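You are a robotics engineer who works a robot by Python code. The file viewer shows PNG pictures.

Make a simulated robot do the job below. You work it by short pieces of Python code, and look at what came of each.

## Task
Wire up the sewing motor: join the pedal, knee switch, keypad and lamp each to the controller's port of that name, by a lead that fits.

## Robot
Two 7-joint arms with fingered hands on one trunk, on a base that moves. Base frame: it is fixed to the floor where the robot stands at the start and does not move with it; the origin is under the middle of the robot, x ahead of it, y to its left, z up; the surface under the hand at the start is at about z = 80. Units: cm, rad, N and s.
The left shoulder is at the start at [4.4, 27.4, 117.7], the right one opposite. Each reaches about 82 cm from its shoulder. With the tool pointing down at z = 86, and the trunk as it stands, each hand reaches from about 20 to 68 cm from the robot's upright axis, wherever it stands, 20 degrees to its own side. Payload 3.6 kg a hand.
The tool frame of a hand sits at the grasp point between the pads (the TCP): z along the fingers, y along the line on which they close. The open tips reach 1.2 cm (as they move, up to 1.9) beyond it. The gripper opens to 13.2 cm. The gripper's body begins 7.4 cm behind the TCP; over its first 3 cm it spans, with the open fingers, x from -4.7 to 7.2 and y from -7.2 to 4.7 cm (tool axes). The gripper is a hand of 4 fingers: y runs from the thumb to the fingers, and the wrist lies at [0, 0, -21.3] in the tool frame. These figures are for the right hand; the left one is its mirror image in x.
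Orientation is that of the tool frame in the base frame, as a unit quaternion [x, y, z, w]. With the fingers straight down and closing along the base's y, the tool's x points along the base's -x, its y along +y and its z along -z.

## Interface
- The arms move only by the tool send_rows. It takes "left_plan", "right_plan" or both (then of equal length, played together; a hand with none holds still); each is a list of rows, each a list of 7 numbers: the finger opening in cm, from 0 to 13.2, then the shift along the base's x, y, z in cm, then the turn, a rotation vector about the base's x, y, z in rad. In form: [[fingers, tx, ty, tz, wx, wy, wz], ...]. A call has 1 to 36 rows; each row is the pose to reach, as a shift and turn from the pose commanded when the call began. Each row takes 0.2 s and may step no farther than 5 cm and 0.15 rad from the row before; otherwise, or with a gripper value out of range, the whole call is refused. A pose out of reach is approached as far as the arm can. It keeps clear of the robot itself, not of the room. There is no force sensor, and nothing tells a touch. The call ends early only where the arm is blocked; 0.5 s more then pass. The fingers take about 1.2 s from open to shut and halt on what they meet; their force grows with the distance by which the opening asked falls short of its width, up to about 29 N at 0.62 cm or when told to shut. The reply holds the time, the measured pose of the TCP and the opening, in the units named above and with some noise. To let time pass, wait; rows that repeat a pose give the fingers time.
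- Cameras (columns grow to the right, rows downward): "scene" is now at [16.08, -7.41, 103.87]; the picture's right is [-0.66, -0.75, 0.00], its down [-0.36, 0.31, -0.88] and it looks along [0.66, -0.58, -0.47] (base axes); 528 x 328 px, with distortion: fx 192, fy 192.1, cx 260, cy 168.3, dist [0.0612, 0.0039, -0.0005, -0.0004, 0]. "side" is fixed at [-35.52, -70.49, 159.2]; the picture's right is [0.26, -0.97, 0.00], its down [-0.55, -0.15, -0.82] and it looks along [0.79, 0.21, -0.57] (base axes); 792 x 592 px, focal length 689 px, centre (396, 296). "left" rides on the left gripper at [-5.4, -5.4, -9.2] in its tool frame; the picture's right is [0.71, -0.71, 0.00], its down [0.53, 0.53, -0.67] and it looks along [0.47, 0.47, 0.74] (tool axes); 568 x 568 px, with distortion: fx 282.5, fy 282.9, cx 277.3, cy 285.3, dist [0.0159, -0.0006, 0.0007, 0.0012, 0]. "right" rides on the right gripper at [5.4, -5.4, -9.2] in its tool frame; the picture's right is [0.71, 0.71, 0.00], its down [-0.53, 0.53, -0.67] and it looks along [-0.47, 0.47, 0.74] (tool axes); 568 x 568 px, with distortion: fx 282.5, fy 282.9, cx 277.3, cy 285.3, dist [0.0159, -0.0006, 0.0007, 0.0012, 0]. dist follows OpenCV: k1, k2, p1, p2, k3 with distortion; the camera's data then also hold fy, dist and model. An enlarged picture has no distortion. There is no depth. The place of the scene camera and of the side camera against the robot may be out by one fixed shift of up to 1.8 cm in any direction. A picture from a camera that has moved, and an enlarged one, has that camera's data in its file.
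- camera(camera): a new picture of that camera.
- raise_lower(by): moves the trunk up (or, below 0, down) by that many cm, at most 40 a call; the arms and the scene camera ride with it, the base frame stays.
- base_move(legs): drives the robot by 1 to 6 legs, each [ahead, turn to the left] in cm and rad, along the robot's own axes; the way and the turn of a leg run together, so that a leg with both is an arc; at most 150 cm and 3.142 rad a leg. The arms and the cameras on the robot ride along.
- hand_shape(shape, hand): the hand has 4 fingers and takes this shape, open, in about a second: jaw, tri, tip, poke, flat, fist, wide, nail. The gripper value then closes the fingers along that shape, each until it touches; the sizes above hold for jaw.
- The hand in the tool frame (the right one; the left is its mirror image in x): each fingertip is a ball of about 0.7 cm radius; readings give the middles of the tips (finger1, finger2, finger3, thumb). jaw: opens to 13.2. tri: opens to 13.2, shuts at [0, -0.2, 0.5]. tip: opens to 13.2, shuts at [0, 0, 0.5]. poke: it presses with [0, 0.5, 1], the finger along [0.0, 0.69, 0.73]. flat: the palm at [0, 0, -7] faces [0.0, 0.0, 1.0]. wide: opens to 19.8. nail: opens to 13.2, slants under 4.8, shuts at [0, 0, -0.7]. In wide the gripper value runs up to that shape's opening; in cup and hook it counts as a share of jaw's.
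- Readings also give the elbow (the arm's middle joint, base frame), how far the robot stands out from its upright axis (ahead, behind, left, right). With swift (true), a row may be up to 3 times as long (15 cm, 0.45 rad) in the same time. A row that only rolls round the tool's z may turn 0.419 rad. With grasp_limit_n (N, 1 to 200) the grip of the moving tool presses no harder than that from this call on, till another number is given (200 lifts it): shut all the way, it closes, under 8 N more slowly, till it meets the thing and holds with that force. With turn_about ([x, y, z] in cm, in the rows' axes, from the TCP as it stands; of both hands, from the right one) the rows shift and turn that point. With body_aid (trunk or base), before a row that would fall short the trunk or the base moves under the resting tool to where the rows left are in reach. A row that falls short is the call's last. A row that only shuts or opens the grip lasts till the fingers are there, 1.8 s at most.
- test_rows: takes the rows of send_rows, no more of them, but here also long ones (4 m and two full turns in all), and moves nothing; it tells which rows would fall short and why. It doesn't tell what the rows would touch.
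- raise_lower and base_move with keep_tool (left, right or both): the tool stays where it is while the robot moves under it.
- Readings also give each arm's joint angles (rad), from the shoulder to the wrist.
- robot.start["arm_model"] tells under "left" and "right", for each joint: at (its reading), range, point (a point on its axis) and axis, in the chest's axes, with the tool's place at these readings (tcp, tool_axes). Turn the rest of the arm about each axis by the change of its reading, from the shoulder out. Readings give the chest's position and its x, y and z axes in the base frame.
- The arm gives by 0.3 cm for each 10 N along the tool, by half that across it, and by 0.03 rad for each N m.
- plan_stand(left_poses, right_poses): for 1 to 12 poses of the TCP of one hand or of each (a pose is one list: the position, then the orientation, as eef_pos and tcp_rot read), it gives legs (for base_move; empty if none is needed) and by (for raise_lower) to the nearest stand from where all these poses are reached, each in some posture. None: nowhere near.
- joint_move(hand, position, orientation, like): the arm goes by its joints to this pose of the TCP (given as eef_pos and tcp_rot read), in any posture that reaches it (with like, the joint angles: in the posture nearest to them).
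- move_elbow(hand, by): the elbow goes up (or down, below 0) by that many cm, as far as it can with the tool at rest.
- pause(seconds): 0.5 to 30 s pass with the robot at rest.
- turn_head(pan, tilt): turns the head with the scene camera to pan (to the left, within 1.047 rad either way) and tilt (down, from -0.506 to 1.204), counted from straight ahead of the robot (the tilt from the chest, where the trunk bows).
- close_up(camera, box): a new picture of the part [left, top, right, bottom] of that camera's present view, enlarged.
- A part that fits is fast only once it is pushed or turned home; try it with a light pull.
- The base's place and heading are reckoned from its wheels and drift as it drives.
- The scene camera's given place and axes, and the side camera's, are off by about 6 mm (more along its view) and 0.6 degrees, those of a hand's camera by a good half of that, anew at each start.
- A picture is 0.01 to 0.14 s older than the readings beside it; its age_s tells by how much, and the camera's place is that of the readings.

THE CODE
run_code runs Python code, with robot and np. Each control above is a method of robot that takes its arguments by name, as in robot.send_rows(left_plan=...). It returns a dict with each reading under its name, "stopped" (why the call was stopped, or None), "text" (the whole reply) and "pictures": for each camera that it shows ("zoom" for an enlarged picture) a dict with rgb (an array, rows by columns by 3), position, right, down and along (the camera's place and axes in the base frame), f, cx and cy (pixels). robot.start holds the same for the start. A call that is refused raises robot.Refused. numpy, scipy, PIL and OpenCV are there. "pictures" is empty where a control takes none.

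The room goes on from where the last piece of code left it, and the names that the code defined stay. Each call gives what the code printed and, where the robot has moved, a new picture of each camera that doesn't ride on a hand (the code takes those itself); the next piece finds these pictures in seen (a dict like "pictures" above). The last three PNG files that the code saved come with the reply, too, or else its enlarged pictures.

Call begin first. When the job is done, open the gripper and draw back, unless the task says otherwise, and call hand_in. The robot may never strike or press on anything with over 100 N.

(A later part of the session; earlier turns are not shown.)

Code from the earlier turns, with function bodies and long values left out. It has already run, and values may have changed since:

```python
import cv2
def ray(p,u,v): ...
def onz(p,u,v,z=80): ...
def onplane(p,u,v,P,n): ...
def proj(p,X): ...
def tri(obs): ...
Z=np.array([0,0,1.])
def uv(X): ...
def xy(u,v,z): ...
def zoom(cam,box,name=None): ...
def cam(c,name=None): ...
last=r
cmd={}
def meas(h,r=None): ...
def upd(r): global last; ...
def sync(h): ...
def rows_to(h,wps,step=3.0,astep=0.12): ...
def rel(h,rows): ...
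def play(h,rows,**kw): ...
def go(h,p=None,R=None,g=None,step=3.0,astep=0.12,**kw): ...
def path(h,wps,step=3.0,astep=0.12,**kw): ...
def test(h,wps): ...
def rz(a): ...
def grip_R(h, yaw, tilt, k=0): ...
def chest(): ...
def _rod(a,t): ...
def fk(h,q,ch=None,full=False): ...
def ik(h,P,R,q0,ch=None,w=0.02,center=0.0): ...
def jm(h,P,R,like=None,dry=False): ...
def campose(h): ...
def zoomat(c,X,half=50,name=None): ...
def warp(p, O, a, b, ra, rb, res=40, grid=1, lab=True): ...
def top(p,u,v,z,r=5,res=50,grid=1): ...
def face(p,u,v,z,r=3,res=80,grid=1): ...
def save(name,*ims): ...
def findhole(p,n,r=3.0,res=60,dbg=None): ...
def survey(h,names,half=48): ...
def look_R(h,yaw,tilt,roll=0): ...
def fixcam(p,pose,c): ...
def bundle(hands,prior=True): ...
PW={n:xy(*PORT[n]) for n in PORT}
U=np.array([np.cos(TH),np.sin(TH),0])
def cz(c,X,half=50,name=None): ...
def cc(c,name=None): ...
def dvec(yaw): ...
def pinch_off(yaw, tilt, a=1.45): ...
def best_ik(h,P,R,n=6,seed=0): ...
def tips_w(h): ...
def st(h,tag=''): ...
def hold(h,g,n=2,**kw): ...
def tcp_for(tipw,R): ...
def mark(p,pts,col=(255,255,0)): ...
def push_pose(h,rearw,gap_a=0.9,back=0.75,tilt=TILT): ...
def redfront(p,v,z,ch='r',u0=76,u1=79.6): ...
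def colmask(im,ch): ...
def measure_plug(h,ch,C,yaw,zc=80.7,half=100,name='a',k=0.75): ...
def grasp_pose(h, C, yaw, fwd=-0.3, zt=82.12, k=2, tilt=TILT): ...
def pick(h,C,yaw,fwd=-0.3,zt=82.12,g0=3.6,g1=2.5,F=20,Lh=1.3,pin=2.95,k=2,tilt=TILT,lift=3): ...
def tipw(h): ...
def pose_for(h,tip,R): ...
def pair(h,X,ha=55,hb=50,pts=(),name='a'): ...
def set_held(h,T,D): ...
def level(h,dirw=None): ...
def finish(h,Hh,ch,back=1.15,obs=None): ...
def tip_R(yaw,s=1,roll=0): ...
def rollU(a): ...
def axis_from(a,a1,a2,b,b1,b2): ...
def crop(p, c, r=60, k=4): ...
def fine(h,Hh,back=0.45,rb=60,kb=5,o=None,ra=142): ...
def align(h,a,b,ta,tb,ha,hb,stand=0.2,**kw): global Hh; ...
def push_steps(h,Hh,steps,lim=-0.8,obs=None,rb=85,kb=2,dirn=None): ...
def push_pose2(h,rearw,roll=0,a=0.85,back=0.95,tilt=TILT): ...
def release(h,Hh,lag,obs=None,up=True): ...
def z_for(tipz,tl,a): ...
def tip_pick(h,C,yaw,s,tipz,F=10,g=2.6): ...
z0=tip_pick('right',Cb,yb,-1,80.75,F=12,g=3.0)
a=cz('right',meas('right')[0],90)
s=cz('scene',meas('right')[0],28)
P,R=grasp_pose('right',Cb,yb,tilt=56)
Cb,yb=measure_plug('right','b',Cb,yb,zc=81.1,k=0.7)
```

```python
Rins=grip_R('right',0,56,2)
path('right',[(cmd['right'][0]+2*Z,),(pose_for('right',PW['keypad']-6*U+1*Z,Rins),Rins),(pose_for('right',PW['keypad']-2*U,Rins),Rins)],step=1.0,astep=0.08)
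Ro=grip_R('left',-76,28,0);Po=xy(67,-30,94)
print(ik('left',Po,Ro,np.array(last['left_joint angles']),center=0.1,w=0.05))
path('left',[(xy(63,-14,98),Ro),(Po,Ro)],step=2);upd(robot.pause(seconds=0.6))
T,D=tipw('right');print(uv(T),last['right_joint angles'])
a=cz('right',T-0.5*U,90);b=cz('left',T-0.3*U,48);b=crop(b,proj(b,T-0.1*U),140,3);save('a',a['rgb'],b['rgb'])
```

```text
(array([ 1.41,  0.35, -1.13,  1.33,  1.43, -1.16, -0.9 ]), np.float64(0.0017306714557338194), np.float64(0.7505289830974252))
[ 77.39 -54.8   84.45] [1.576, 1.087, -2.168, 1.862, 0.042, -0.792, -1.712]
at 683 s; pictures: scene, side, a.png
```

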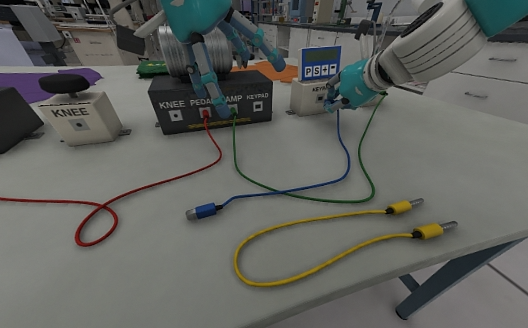

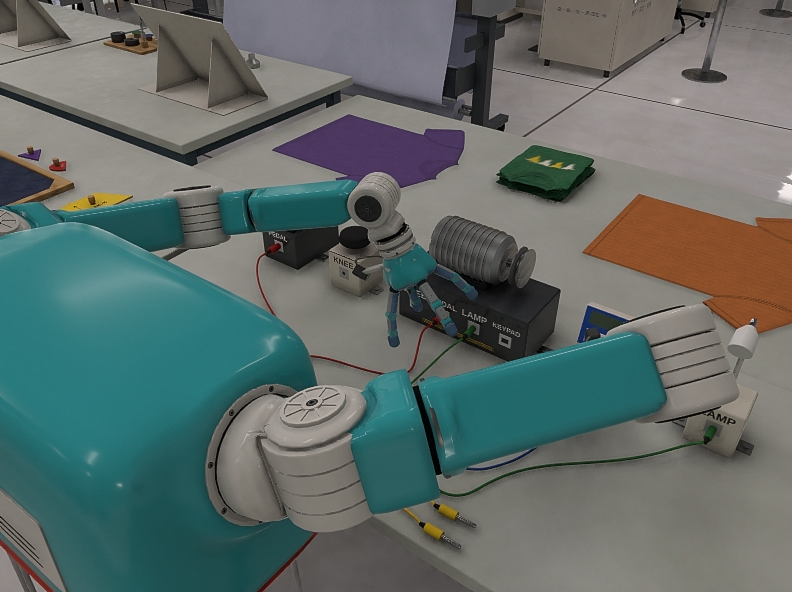

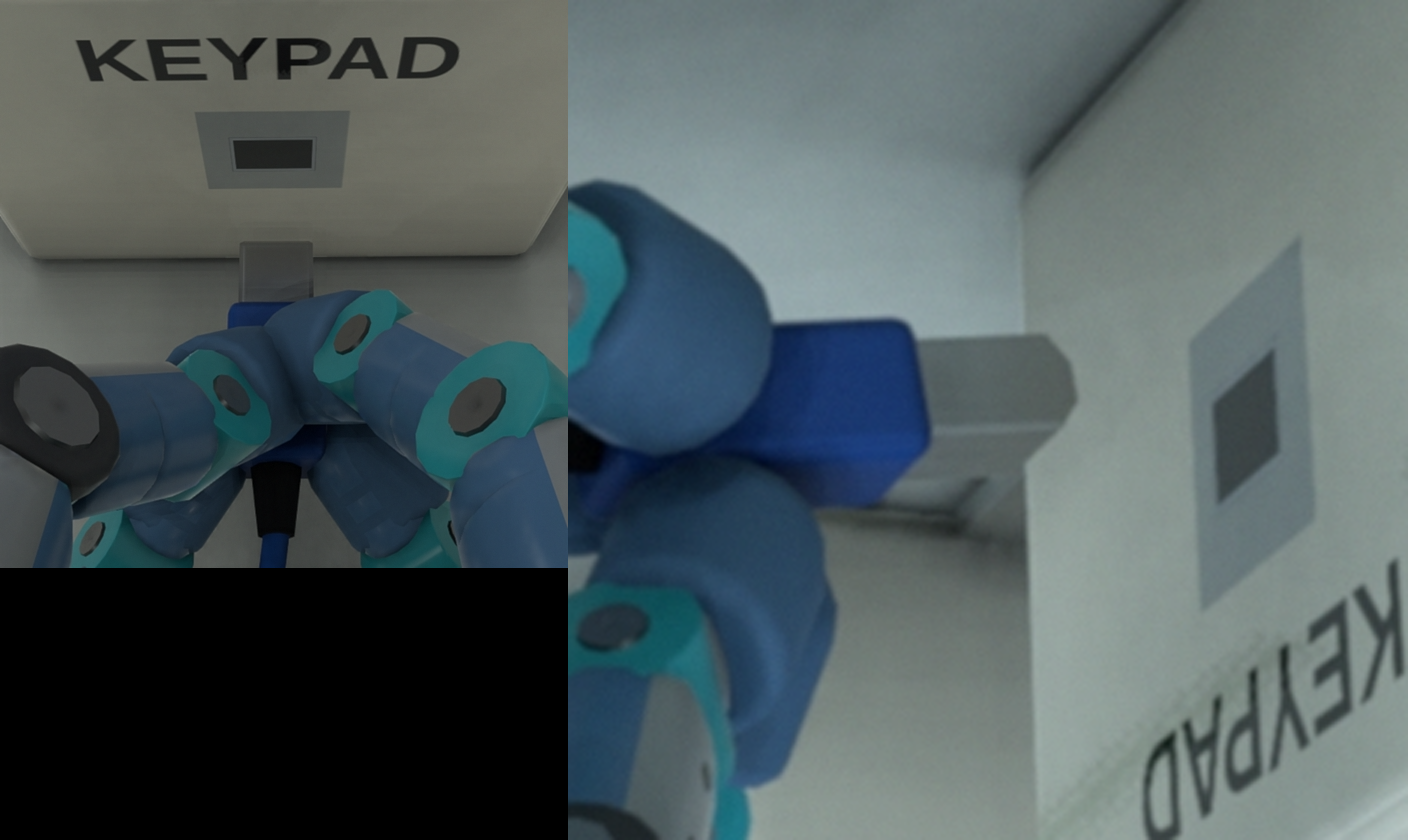

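```python
TL,e1=tri([(a,241,243),(b,489,427)])
Hc=[tri([(a,*pa),(b,*pb)]) for pa,pb in [((234,141),(711,453)),((313,140),(650,505)),((236,169),(707,348)),((312,168),(645,403))]]
print(uv(TL),e1);[print(uv(x),e) for x,e in Hc];Hh=np.mean([x for x,e in Hc],0)
D=axis_from(a,(277,243),(276,537),b,(482,380),(355,385));print(uv(D),np.degrees(np.arccos(D@U)))
side=np.cross(Z,D);side/=np.linalg.norm(side);upv=np.cross(D,side)
T=TL-0.6*side-0.4*upv+0.25*D;print('tip',uv(T),'hole',uv(Hh))
set_held('right',T,D);Rins=level('right')
e=meas('right')[0]-cmd['right'][0]
go('right',pose_for('right',Hh-1.8*U,Rins)-0.7*e,Rins,step=0.6,astep=0.05)
go('right',pose_for('right',Hh-0.5*U,Rins)-0.7*e,Rins,step=0.5);upd(robot.pause(seconds=0.6));st('right')
a,b=fine('right',Hh,back=0.6,rb=95,kb=4,ra=170)
```

```text
[ 77.79 -54.34  84.66] [0.12 0.12]
[ 79.6  -54.21  84.75] [0.1 0.1]
[ 79.61 -55.53  84.73] [0.11 0.11]
[ 79.6  -54.19  83.85] [0.1 0.1]
[ 79.61 -55.53  83.83] [0.11 0.11]
[ 0.99 -0.   -0.14] 8.23476970194096
tip [ 77.98 -54.94  84.23] hole [ 79.61 -54.86  84.29]
 err [-0.01 -0.02 -0.  ] rot [ 0.26  0.5  -0.3 ] gap 1.0 tips [[0.61, -0.03, 0.38], [0.04, 1.55, 0.46], [-1.65, 0.02, 0.45], [0.04, -0.19, 0.2]]
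b starts at x = 680
at 685 s; pictures: scene, side, a.png
```

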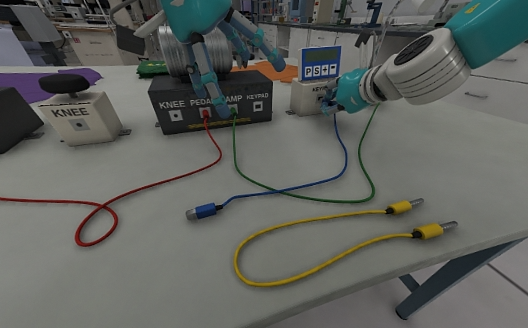

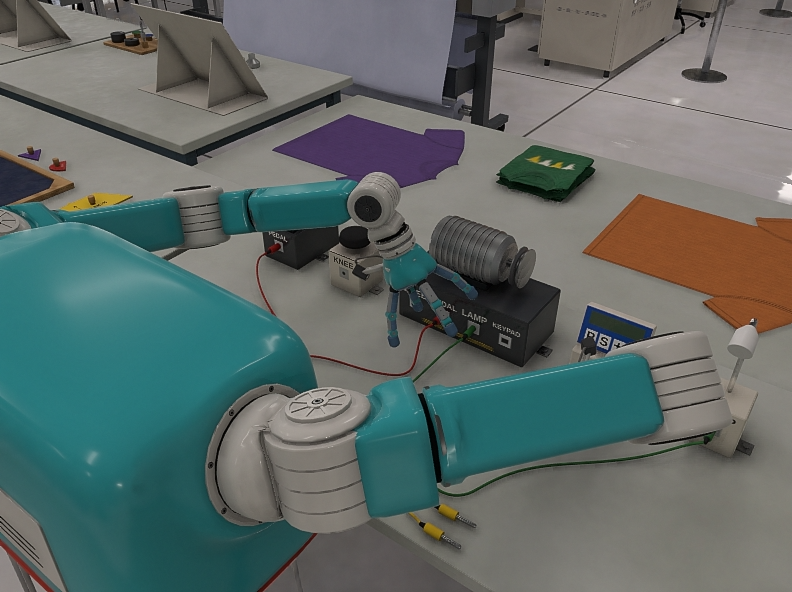

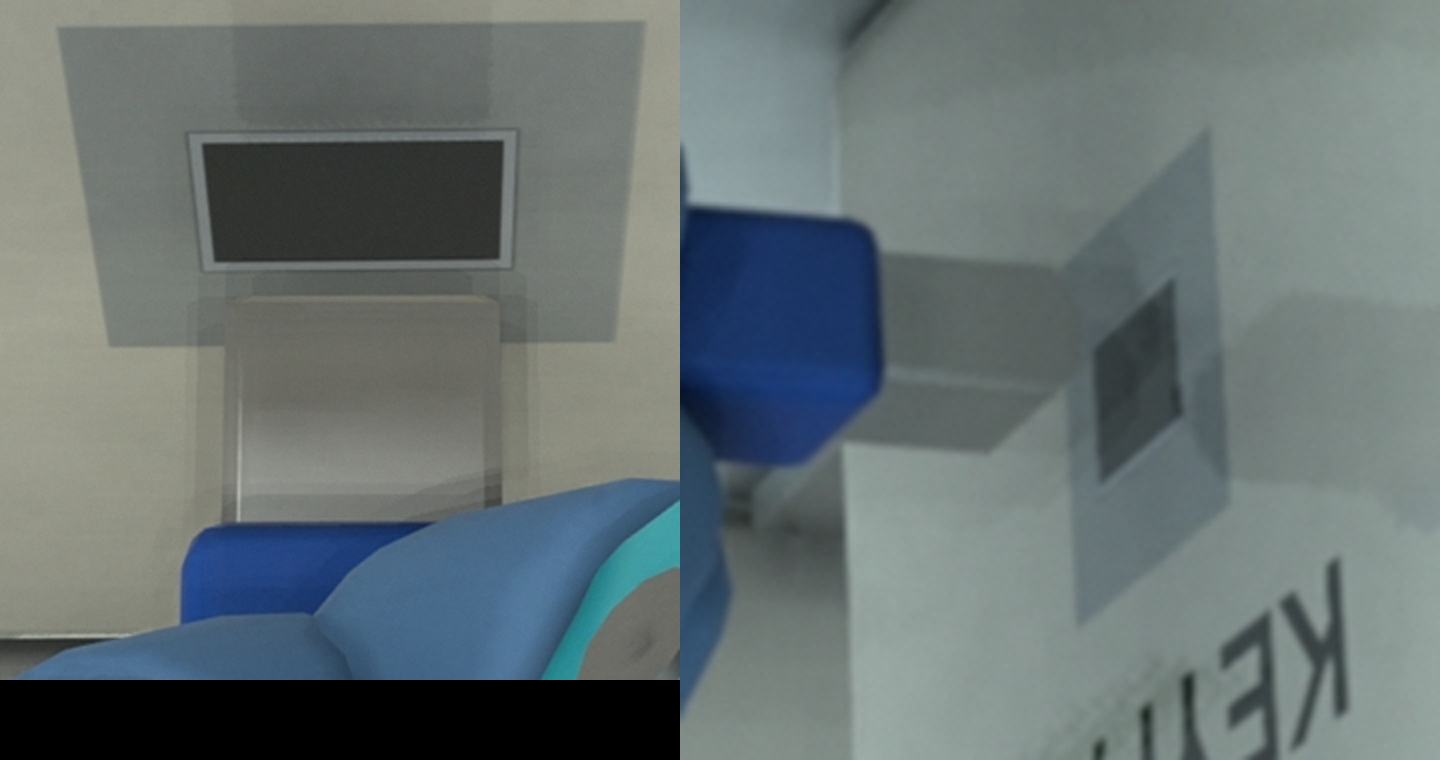

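```python
def edge_mid(a,b,prs): 
    X=[tri([(a,*pa),(b,*pb)]) for pa,pb in prs];print([uv(x).round(2).tolist() for x,e in X]);return np.mean([x for x,e in X],0)
Tt=edge_mid(a,b,[((225,305),(373,390)),((499,302),(310,452))]);Ht=edge_mid(a,b,[((204,144),(503,412)),((504,141),(421,483))])
d=Ht-0.05*Z-Tt;print(uv(d));Hh=Ht-0.45*Z
go('right',cmd['right'][0]+d-0.4*U,step=0.4);upd(robot.pause(seconds=0.6));st('right')
a,b=fine('right',Hh,back=0.5,rb=95,kb=4,ra=170)
```

```text
[[78.86, -54.38, 84.6], [78.91, -55.58, 84.56]]
[[79.64, -54.29, 84.7], [79.65, -55.61, 84.68]]
[0.76 0.03 0.06]
 err [-0.07  0.03  0.02] rot [ 0.26  0.5  -0.3 ] gap 1.0 tips [[0.61, -0.03, 0.38], [0.04, 1.55, 0.46], [-1.65, 0.02, 0.45], [0.04, -0.19, 0.2]]
b starts at x = 680
at 686 s; pictures: scene, side, a.png
```

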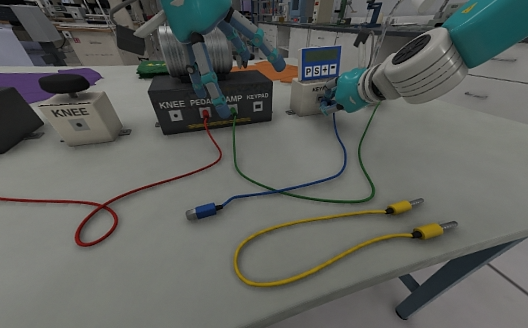

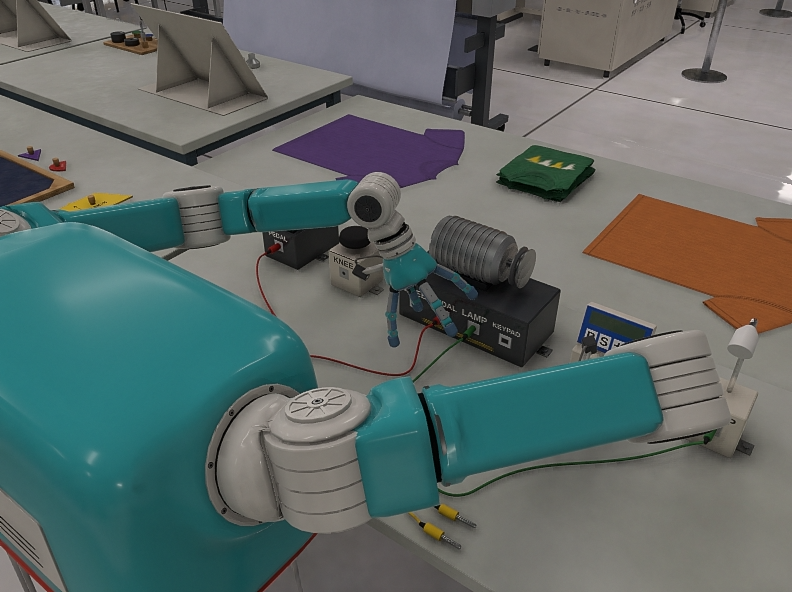

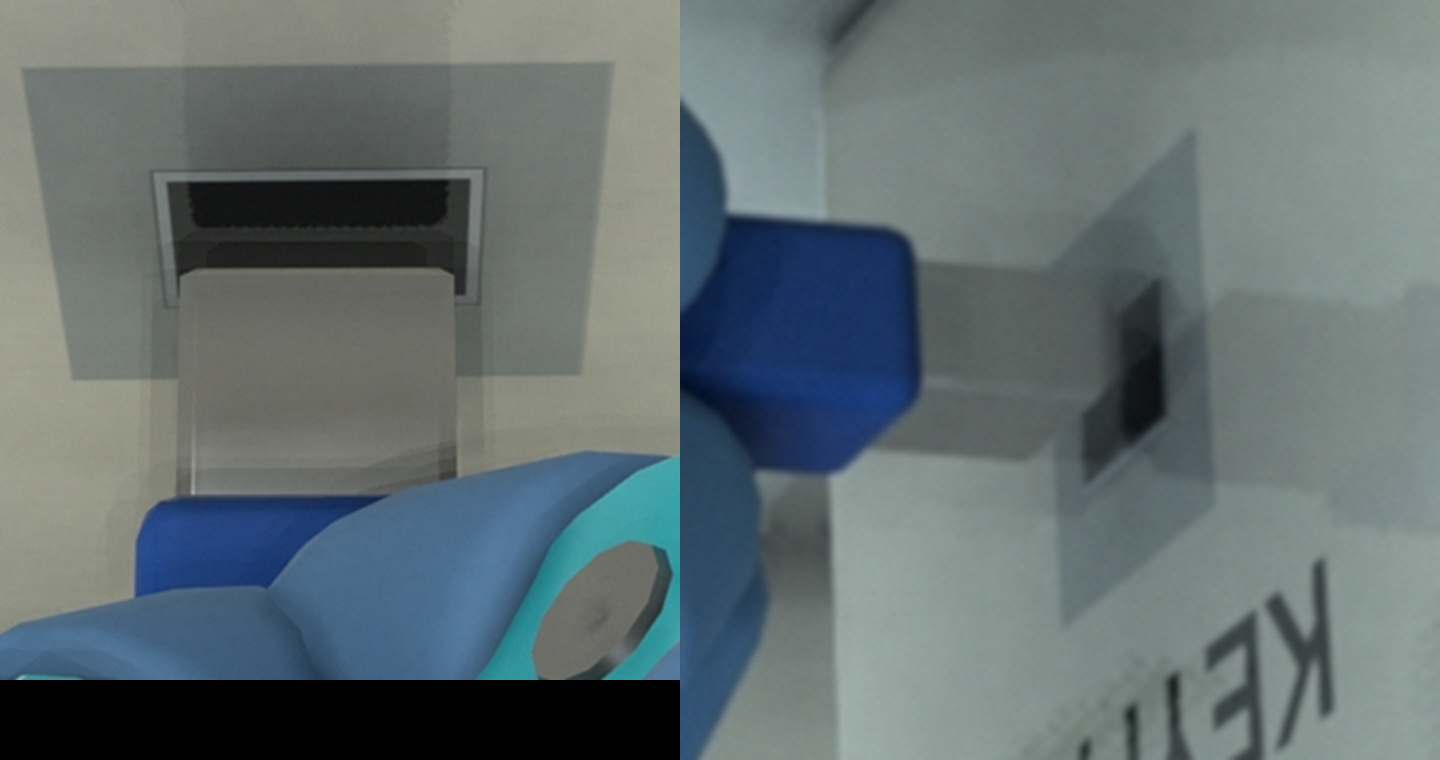

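```python
go('right',cmd['right'][0]+0.03*Z);hold('right',0,2,grasp_limit_n=28)
push_steps('right',Hh,[0.5,0.35,0.3,0.25,0.2,0.2,0.15,0.15],lim=-0.7)
a=cz('right',Hh-2.0*U,70,'c');st('right')
```

```text
0.5 err [ 0.01 -0.08  0.02] u 76.3
0.35 err [-0.32 -0.18 -0.01] u 76.32
0.3 err [-0.21  0.01 -0.02] u 76.73
0.25 err [-0.38 -0.06 -0.01] u 76.81
0.2 err [-0.61 -0.05 -0.09] u 76.78
0.2 err [-0.71 -0.01 -0.17] u 76.88
 err [-0.71 -0.01 -0.17] rot [ 0.24  0.63 -0.15] gap 0.96 tips [[0.61, -0.03, 0.38], [0.04, 1.55, 0.46], [-1.65, 0.02, 0.45], [0.04, -0.19, 0.2]]
at 694 s; pictures: scene, side, a.png, c.png
```

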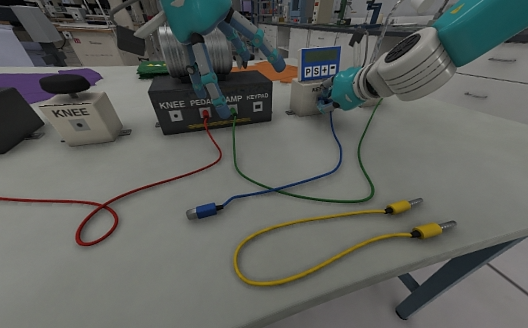

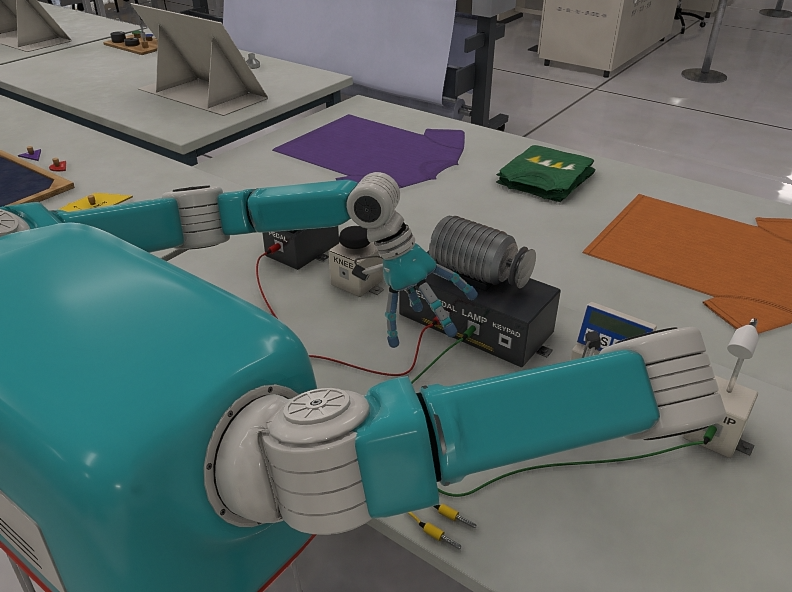

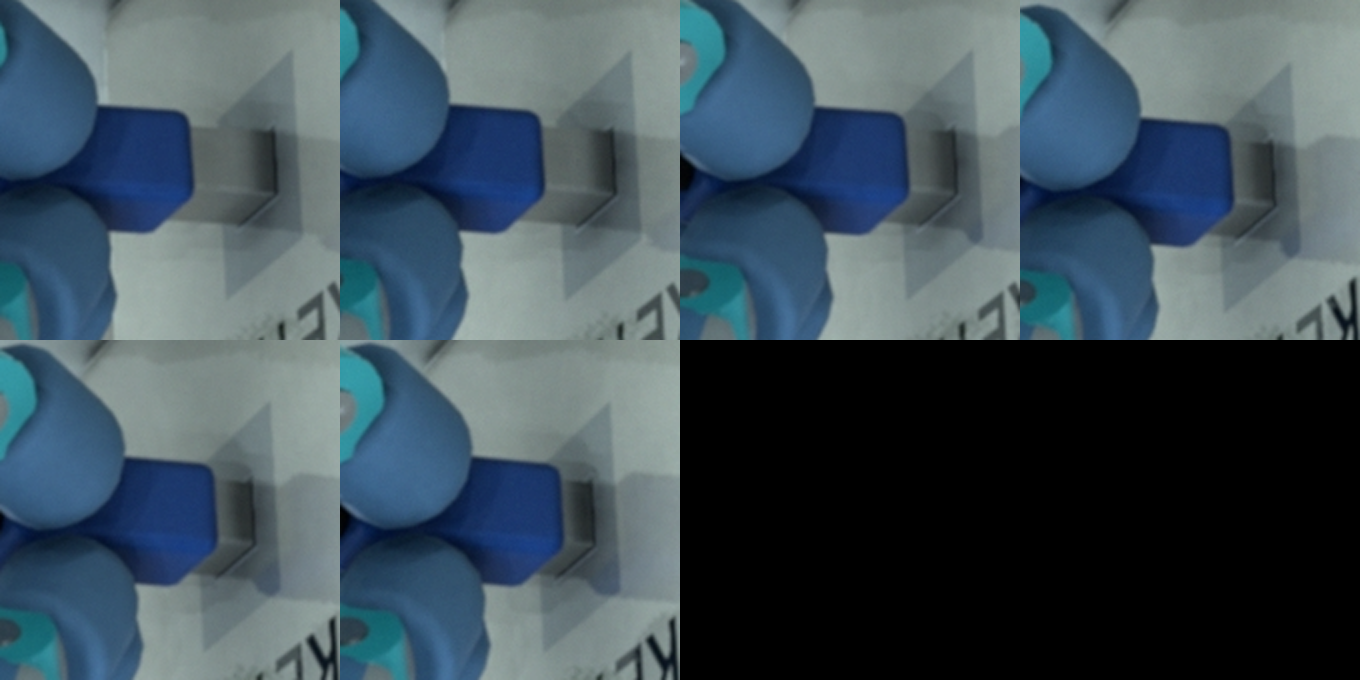

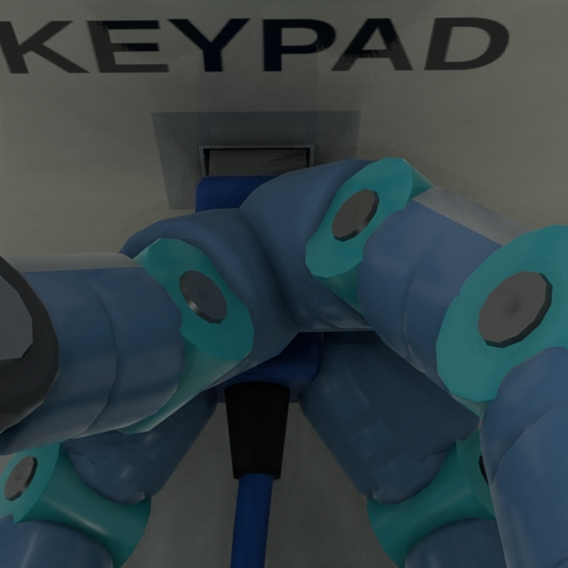

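```python
go('right',cmd['right'][0]-0.06*Z)
push_steps('right',Hh,[0.12,0.12,0.12,0.12,0.12,0.12,0.1,0.1],lim=-0.86)
a=cz('right',Hh-2.0*U,70,'c');st('right')
```

```text
0.12 err [-0.47 -0.1  -0.09] u 77.24
0.12 err [-0.44 -0.13 -0.  ] u 77.39
0.12 err [-0.54 -0.12 -0.01] u 77.41
0.12 err [-0.66 -0.12 -0.01] u 77.41
0.12 err [-0.83 -0.   -0.12] u 77.36
0.12 err [-0.9  -0.   -0.12] u 77.41
 err [-0.9  -0.   -0.12] rot [ 0.2   0.82 -0.15] gap 0.97 tips [[0.61, -0.03, 0.38], [0.04, 1.55, 0.46], [-1.65, 0.02, 0.45], [0.04, -0.19, 0.2]]
at 700 s; pictures: scene, side, a.png, c.png
```

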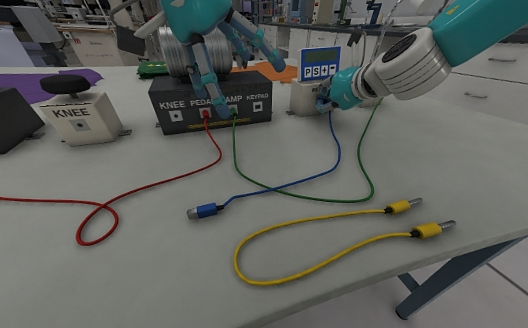

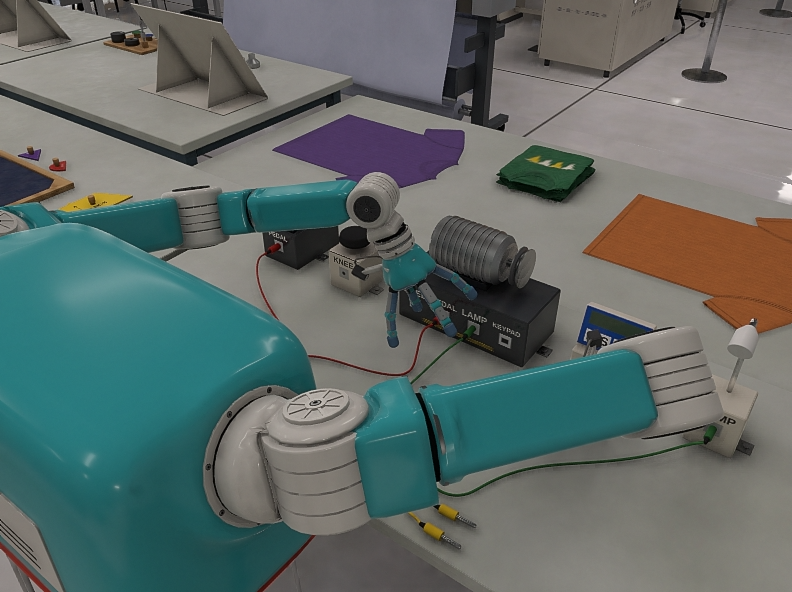

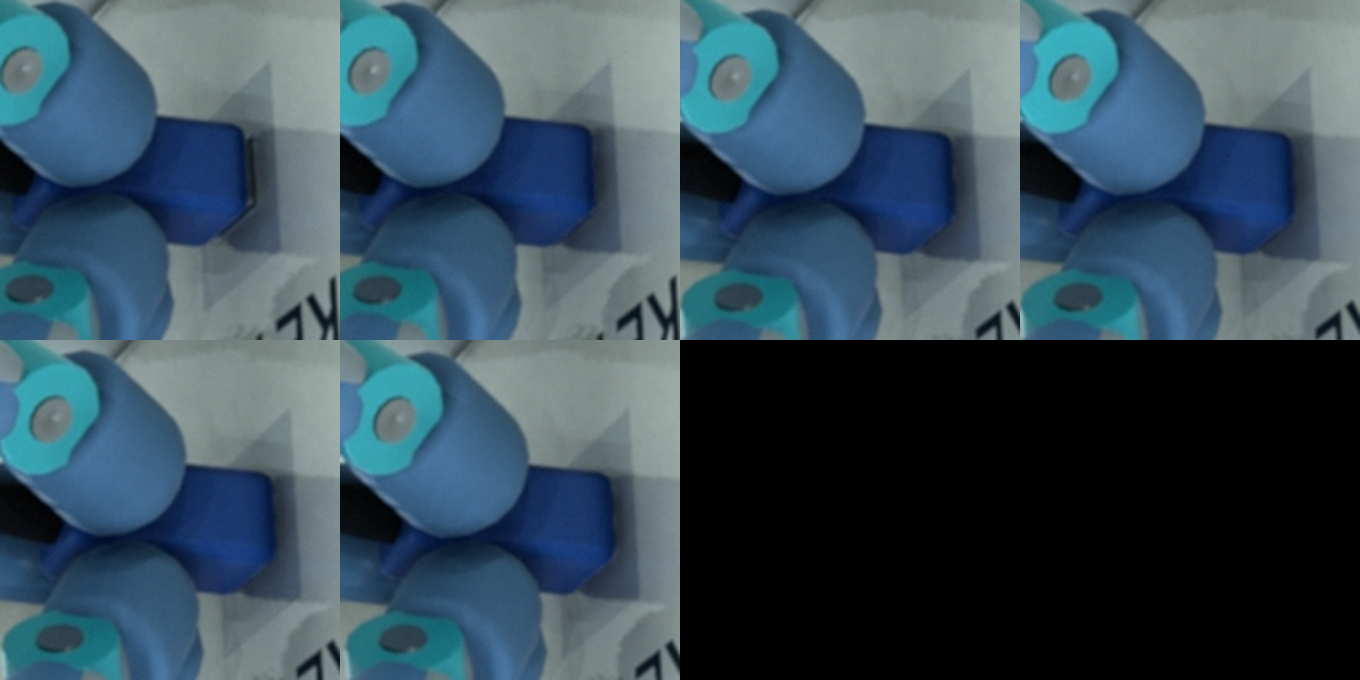

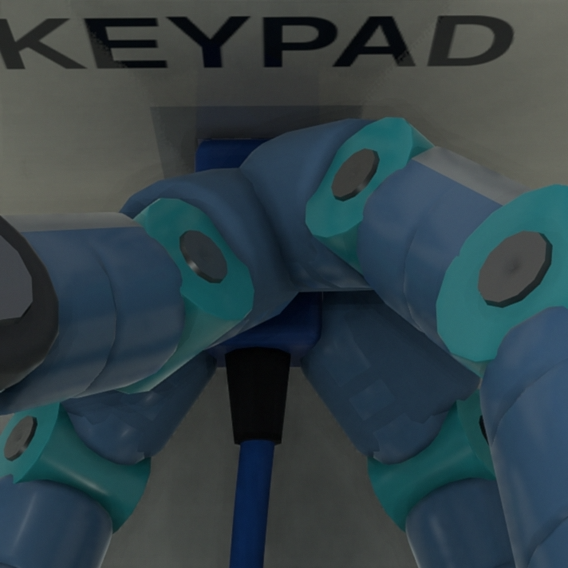

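```python
def release(h,Hh,lag,g=2.2,obs=None):
    o=obs or ('left' if h=='right' else 'right');hf=48 if o!='scene' else 28;X=Hh-1.2*U;ims=[]
    go(h,cmd[h][0]-lag*U,step=0.3)
    hold(h,0,3,grasp_limit_n=5)
    go(h,cmd[h][0]-0.3*U,step=0.15);upd(robot.pause(seconds=0.5));st(h,'pull')
    b=cz(o,X,hf);ims.append(crop(b,proj(b,X),85,3)['rgb'])
    hold(h,0,3,grasp_limit_n=1)
    P,R=cmd[h][:2]
    play(h,[(P-0.15*U,R,g),(P-0.4*U,R,g),(P-0.6*U,R,g)]);upd(robot.pause(seconds=1.2))
    hold(h,g+0.9,2,grasp_limit_n=30)
    up_=R.apply([(-1 if h=='left' else 1),-1,0]);up_-=U*(up_@U);up_/=np.linalg.norm(up_)
    go(h,cmd[h][0]-1.5*U+0.5*up_,step=0.7);go(h,cmd[h][0]-3*U+3*up_,step=1.2)
    b=cz(o,X,hf);ims.append(crop(b,proj(b,X),85,3)['rgb']);a=cz(h,X,55);save('a',*ims,a['rgb'])
release('right',Hh,0.85,g=2.8)
go('right',cmd['right'][0]-3*U+7*Z)
z=cz('scene',xy(54,-20,80.7),28);save('b',cv2.resize(z['rgb'],None,fx=2,fy=2,interpolation=cv2.INTER_CUBIC))
```

```text
pull err [0.07 0.07 0.08] rot [-0.05  0.09 -0.24] gap 0.98 tips [[0.72, -0.03, 0.55], [-0.06, 1.73, 0.44], [-1.68, -0.01, 0.47], [0.07, -0.54, 0.38]]
at 711 s; pictures: scene, side, a.png, b.png
```

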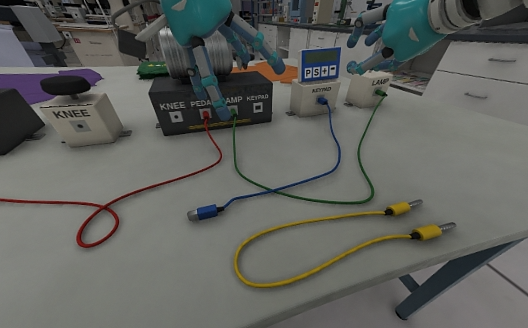

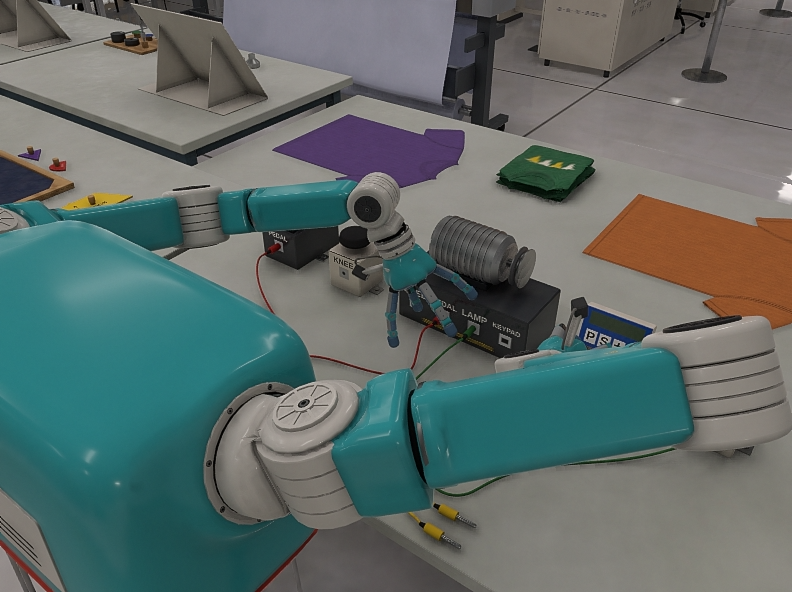

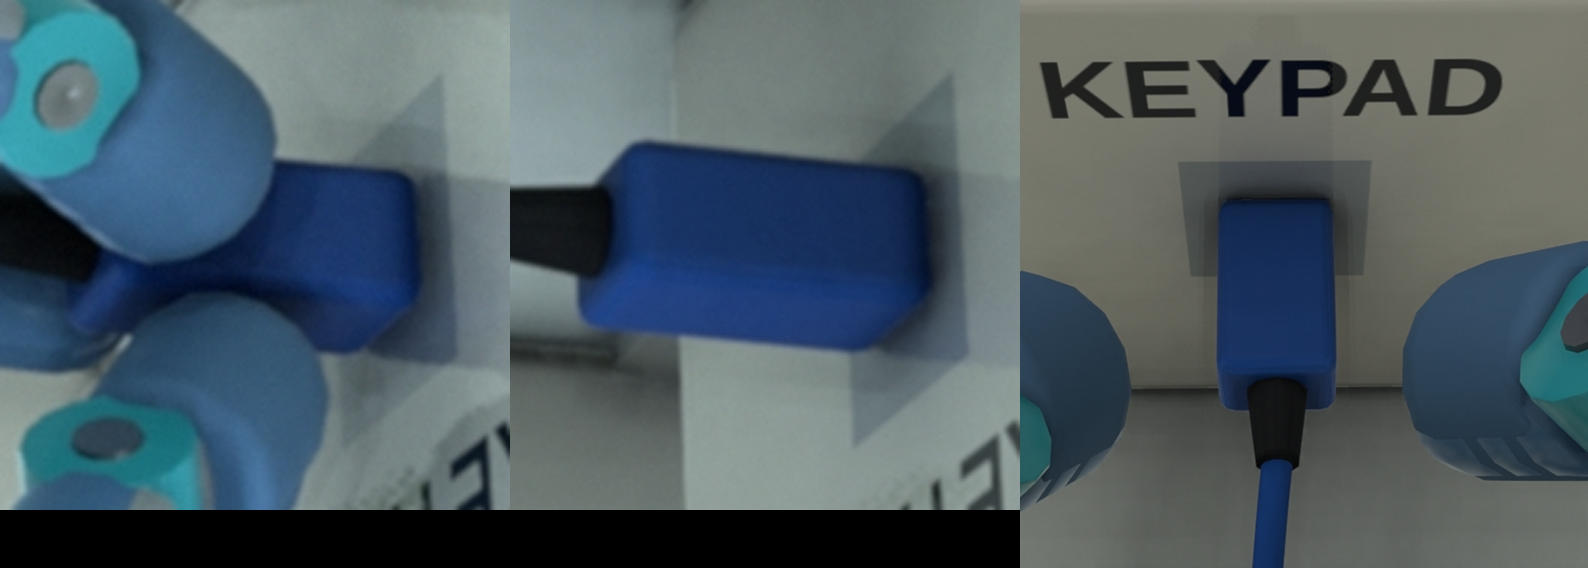

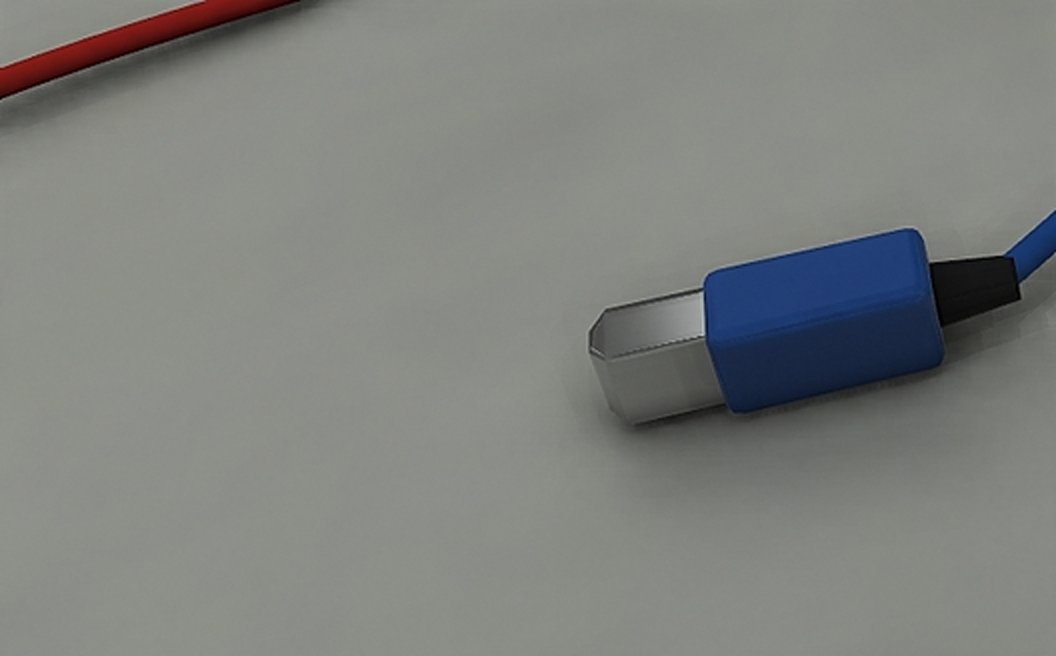

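```python
path('left',[(xy(62,-14,100),),(xy(58,6,102),grip_R('left',-60,20,0))])
go('right',xy(58,-30,96),tip_R(90,-1))
upd(robot.hand_shape(shape='tip',hand='right'));cmd['right'][2]=13.2
go('right',xy(54.5,-20,86.5),g=6.5);upd(robot.pause(seconds=1.0));print(last['right_joint angles'])
Cb,yb=measure_plug('right','b',xy(54.5,-20,81.5),90,zc=81.5,half=100)
for y in (yb,45):
    P,R=grasp_pose('right',Cb,y,tilt=56);print(y,[(q.round(2).tolist(),round(m,2)) for q,m in best_ik('right',P,R,8)])
```

```text
[1.792, 0.325, -1.759, 1.627, 1.758, -1.077, -1.567]
centre [ 53.04 -22.19] yaw 90.4 len 2.52 wid 1.24
90.37713821624597 [([0.61, 0.63, -0.92, 1.87, 1.39, -0.82, 1.67], np.float64(0.64)), ([0.86, 0.76, -1.26, 1.88, -1.6, 0.52, -1.42], np.float64(0.63)), ([1.48, 0.71, -2.04, 1.88, -1.93, -0.16, -0.72], np.float64(0.53))]
45 [([-0.04, 0.07, -0.64, 2.16, 0.16, -1.1, 2.21], np.float64(0.35)), ([1.27, 0.6, -1.89, 2.19, -0.16, -1.07, -2.17], np.float64(0.33))]
at 721 s; pictures: scene, side, a.png
```

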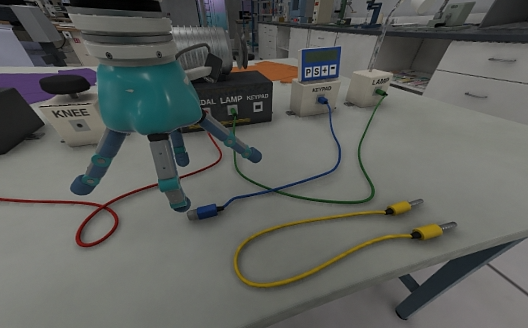

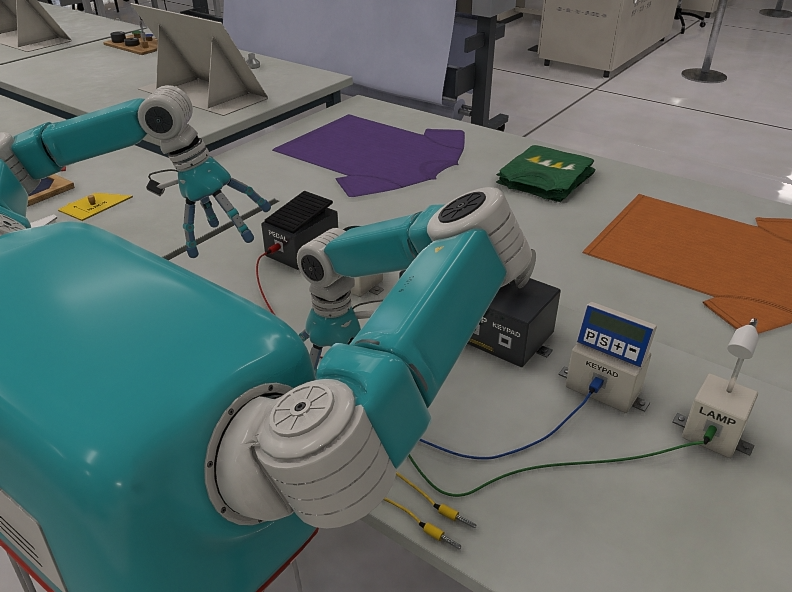

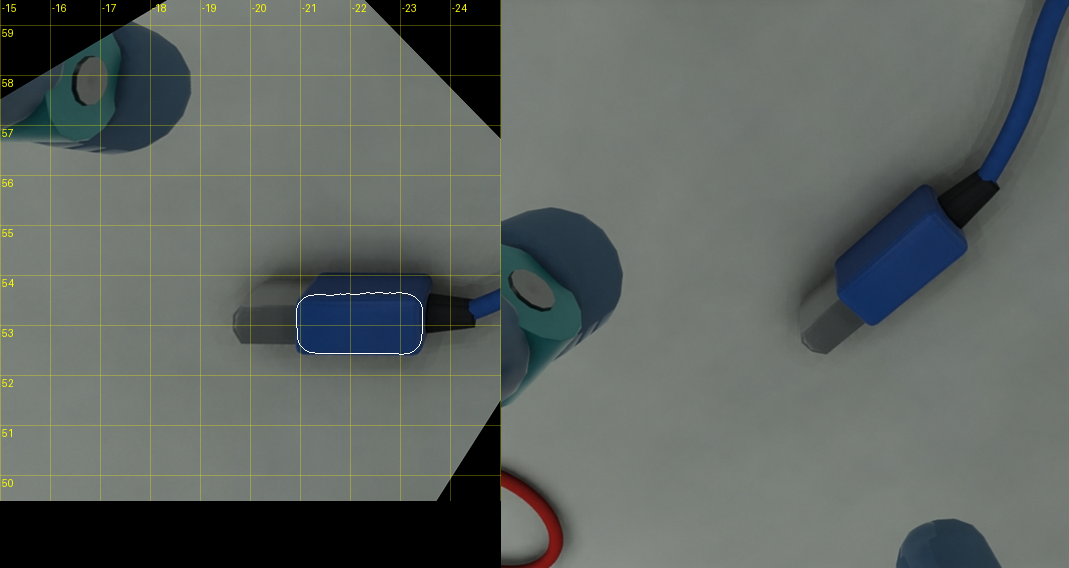

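```python
hold('right',5,3);upd(robot.pause(seconds=1.0));print(last['right_fingertips'])
r2=last['right_fingertips'][1][1]
def tcp_f2(u,z): return xy(u+r2,-22.05,z+0.5)
go('right',tcp_f2(51.2,83.5),tip_R(90.4,-1),step=1.0);upd(robot.pause(seconds=0.5))
e=meas('right')[0]-cmd['right'][0]
go('right',tcp_f2(51.2,81.15)-0.7*e,step=0.6);upd(robot.pause(seconds=0.5));print(tips_w('right'))
ims=[cz('right',xy(53.5,-22,80.8),80)['rgb']]
path('right',[(tcp_f2(u,z)-0.7*e,) for u,z in [(51.75,81.15),(52.2,81.45),(52.7,81.7)]],step=0.2)
ims.append(cz('right',xy(53.5,-22,80.8),80)['rgb'])
path('right',[(tcp_f2(u,z)-0.7*e,) for u,z in [(53.1,81.85),(53.5,81.95)]],step=0.2);upd(robot.pause(seconds=1.0))
ims.append(cz('right',xy(53.5,-22,80.8),80)['rgb']);save('a',*ims)
```

```text
[[9.53, -0.09, -0.75], [0.0, 3.19, 0.48], [-9.46, -0.06, -0.79], [-0.02, -3.18, 0.47]]
[[ 54.45 -31.76  82.43]
 [ 51.1  -22.25  81.24]
 [ 54.3  -12.77  82.49]
 [ 57.47 -22.19  81.19]]
at 731 s; pictures: scene, side, a.png
```

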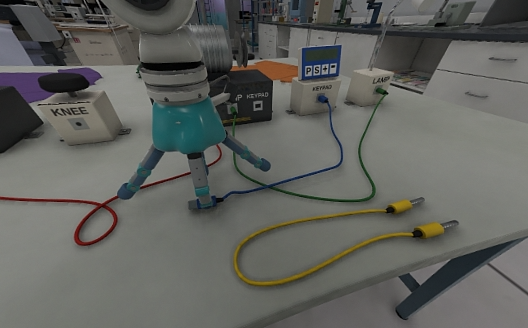

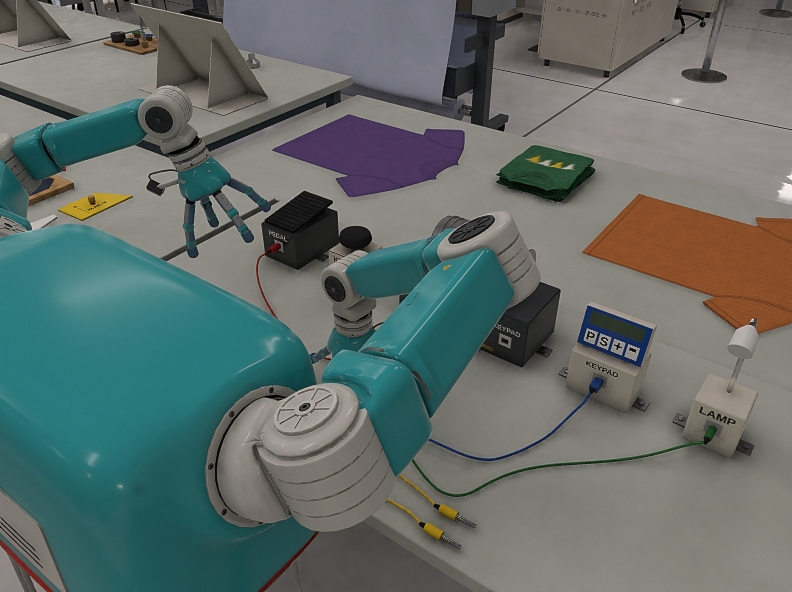

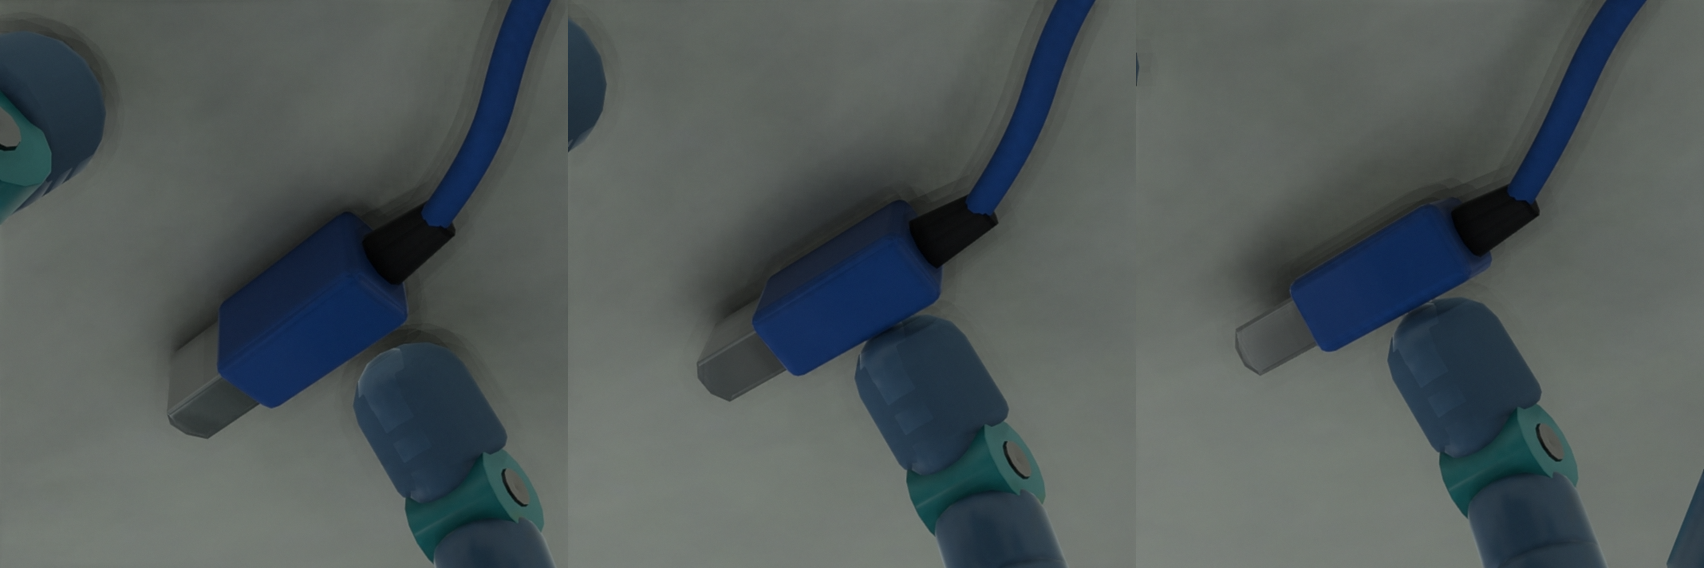

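```python
ims=[]
for u,z in [(53.9,82.0),(54.3,82.0)]:
    go('right',tcp_f2(u,z)-0.7*e,step=0.15);upd(robot.pause(seconds=0.8));ims.append(cz('right',xy(54.3,-22,80.8),80)['rgb'])
s=cz('scene',xy(54.3,-22,80.8),28);save('a',*ims,s['rgb'])
```

```text
at 735 s; pictures: scene, side, a.png
```

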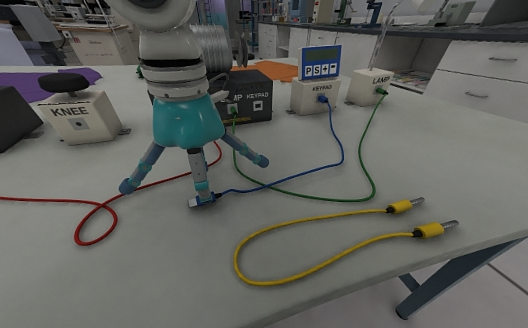

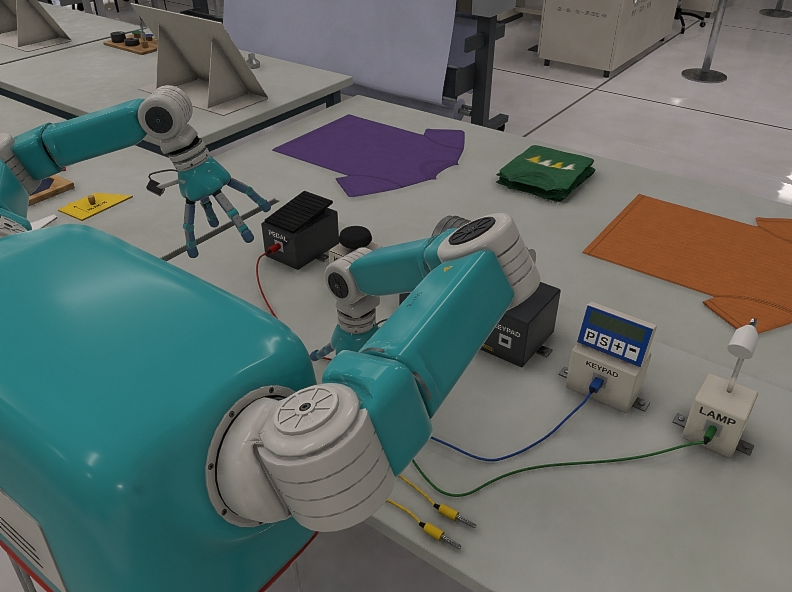

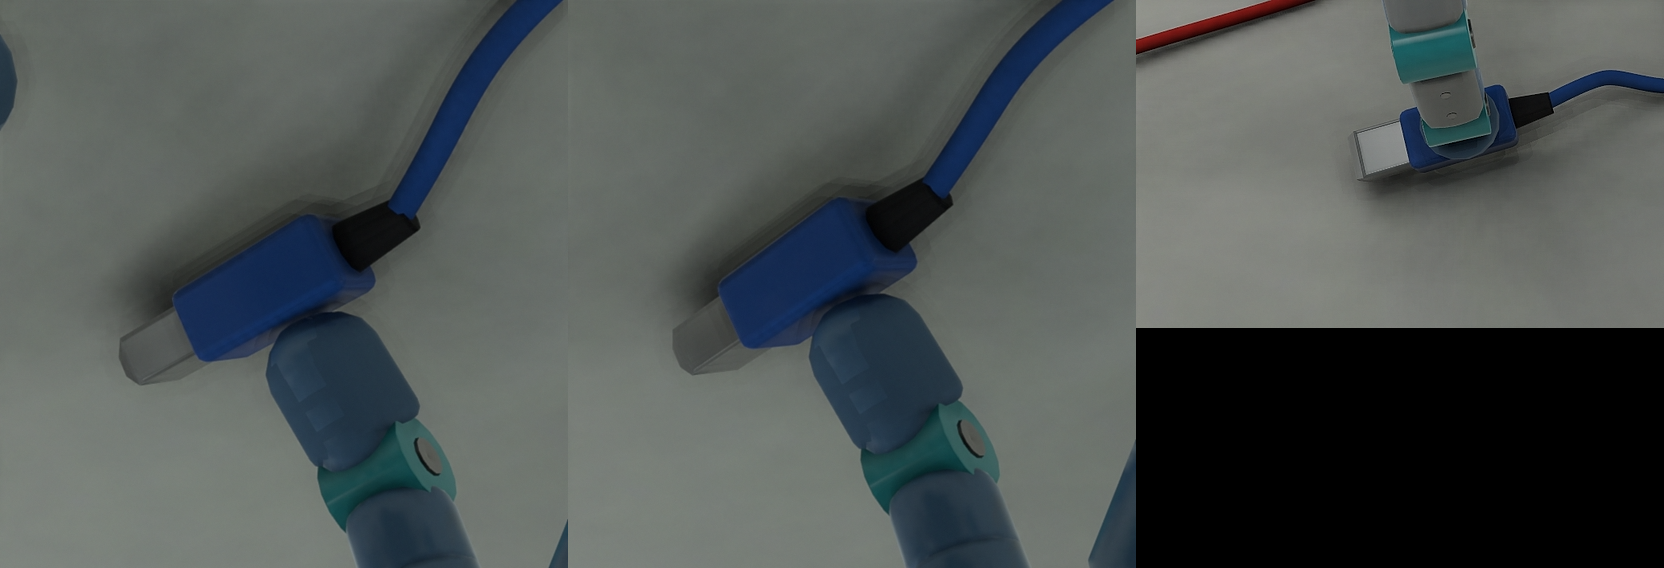

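```python
ims=[]
for u,z in [(54.7,81.9),(55.0,81.72)]:
    go('right',tcp_f2(u,z)-0.7*e,step=0.12);upd(robot.pause(seconds=0.8));ims.append(cz('right',xy(54.8,-22,80.8),80)['rgb']);st('right')
upd(robot.pause(seconds=2))
go('right',cmd['right'][0]+1.0*Z,step=0.15);upd(robot.pause(seconds=2));ims.append(cz('right',xy(54.8,-22,80.8),80)['rgb'])
save('a',*ims);s=cz('scene',xy(54.3,-22,80.8),28,'b')
```

```text
err [-0.1   0.1   0.12] rot [ 0.25  0.45 -0.03] gap 4.91 tips [[9.53, -0.09, -0.75], [0.04, 3.19, 0.46], [-9.46, -0.06, -0.79], [-0.02, -3.18, 0.47]]
 err [-0.18 -0.09  0.09] rot [ 0.31  0.36 -0.03] gap 4.94 tips [[9.53, -0.09, -0.75], [0.06, 3.05, 0.55], [-9.46, -0.06, -0.79], [-0.02, -3.18, 0.47]]
at 745 s; pictures: scene, side, a.png, b.png
```

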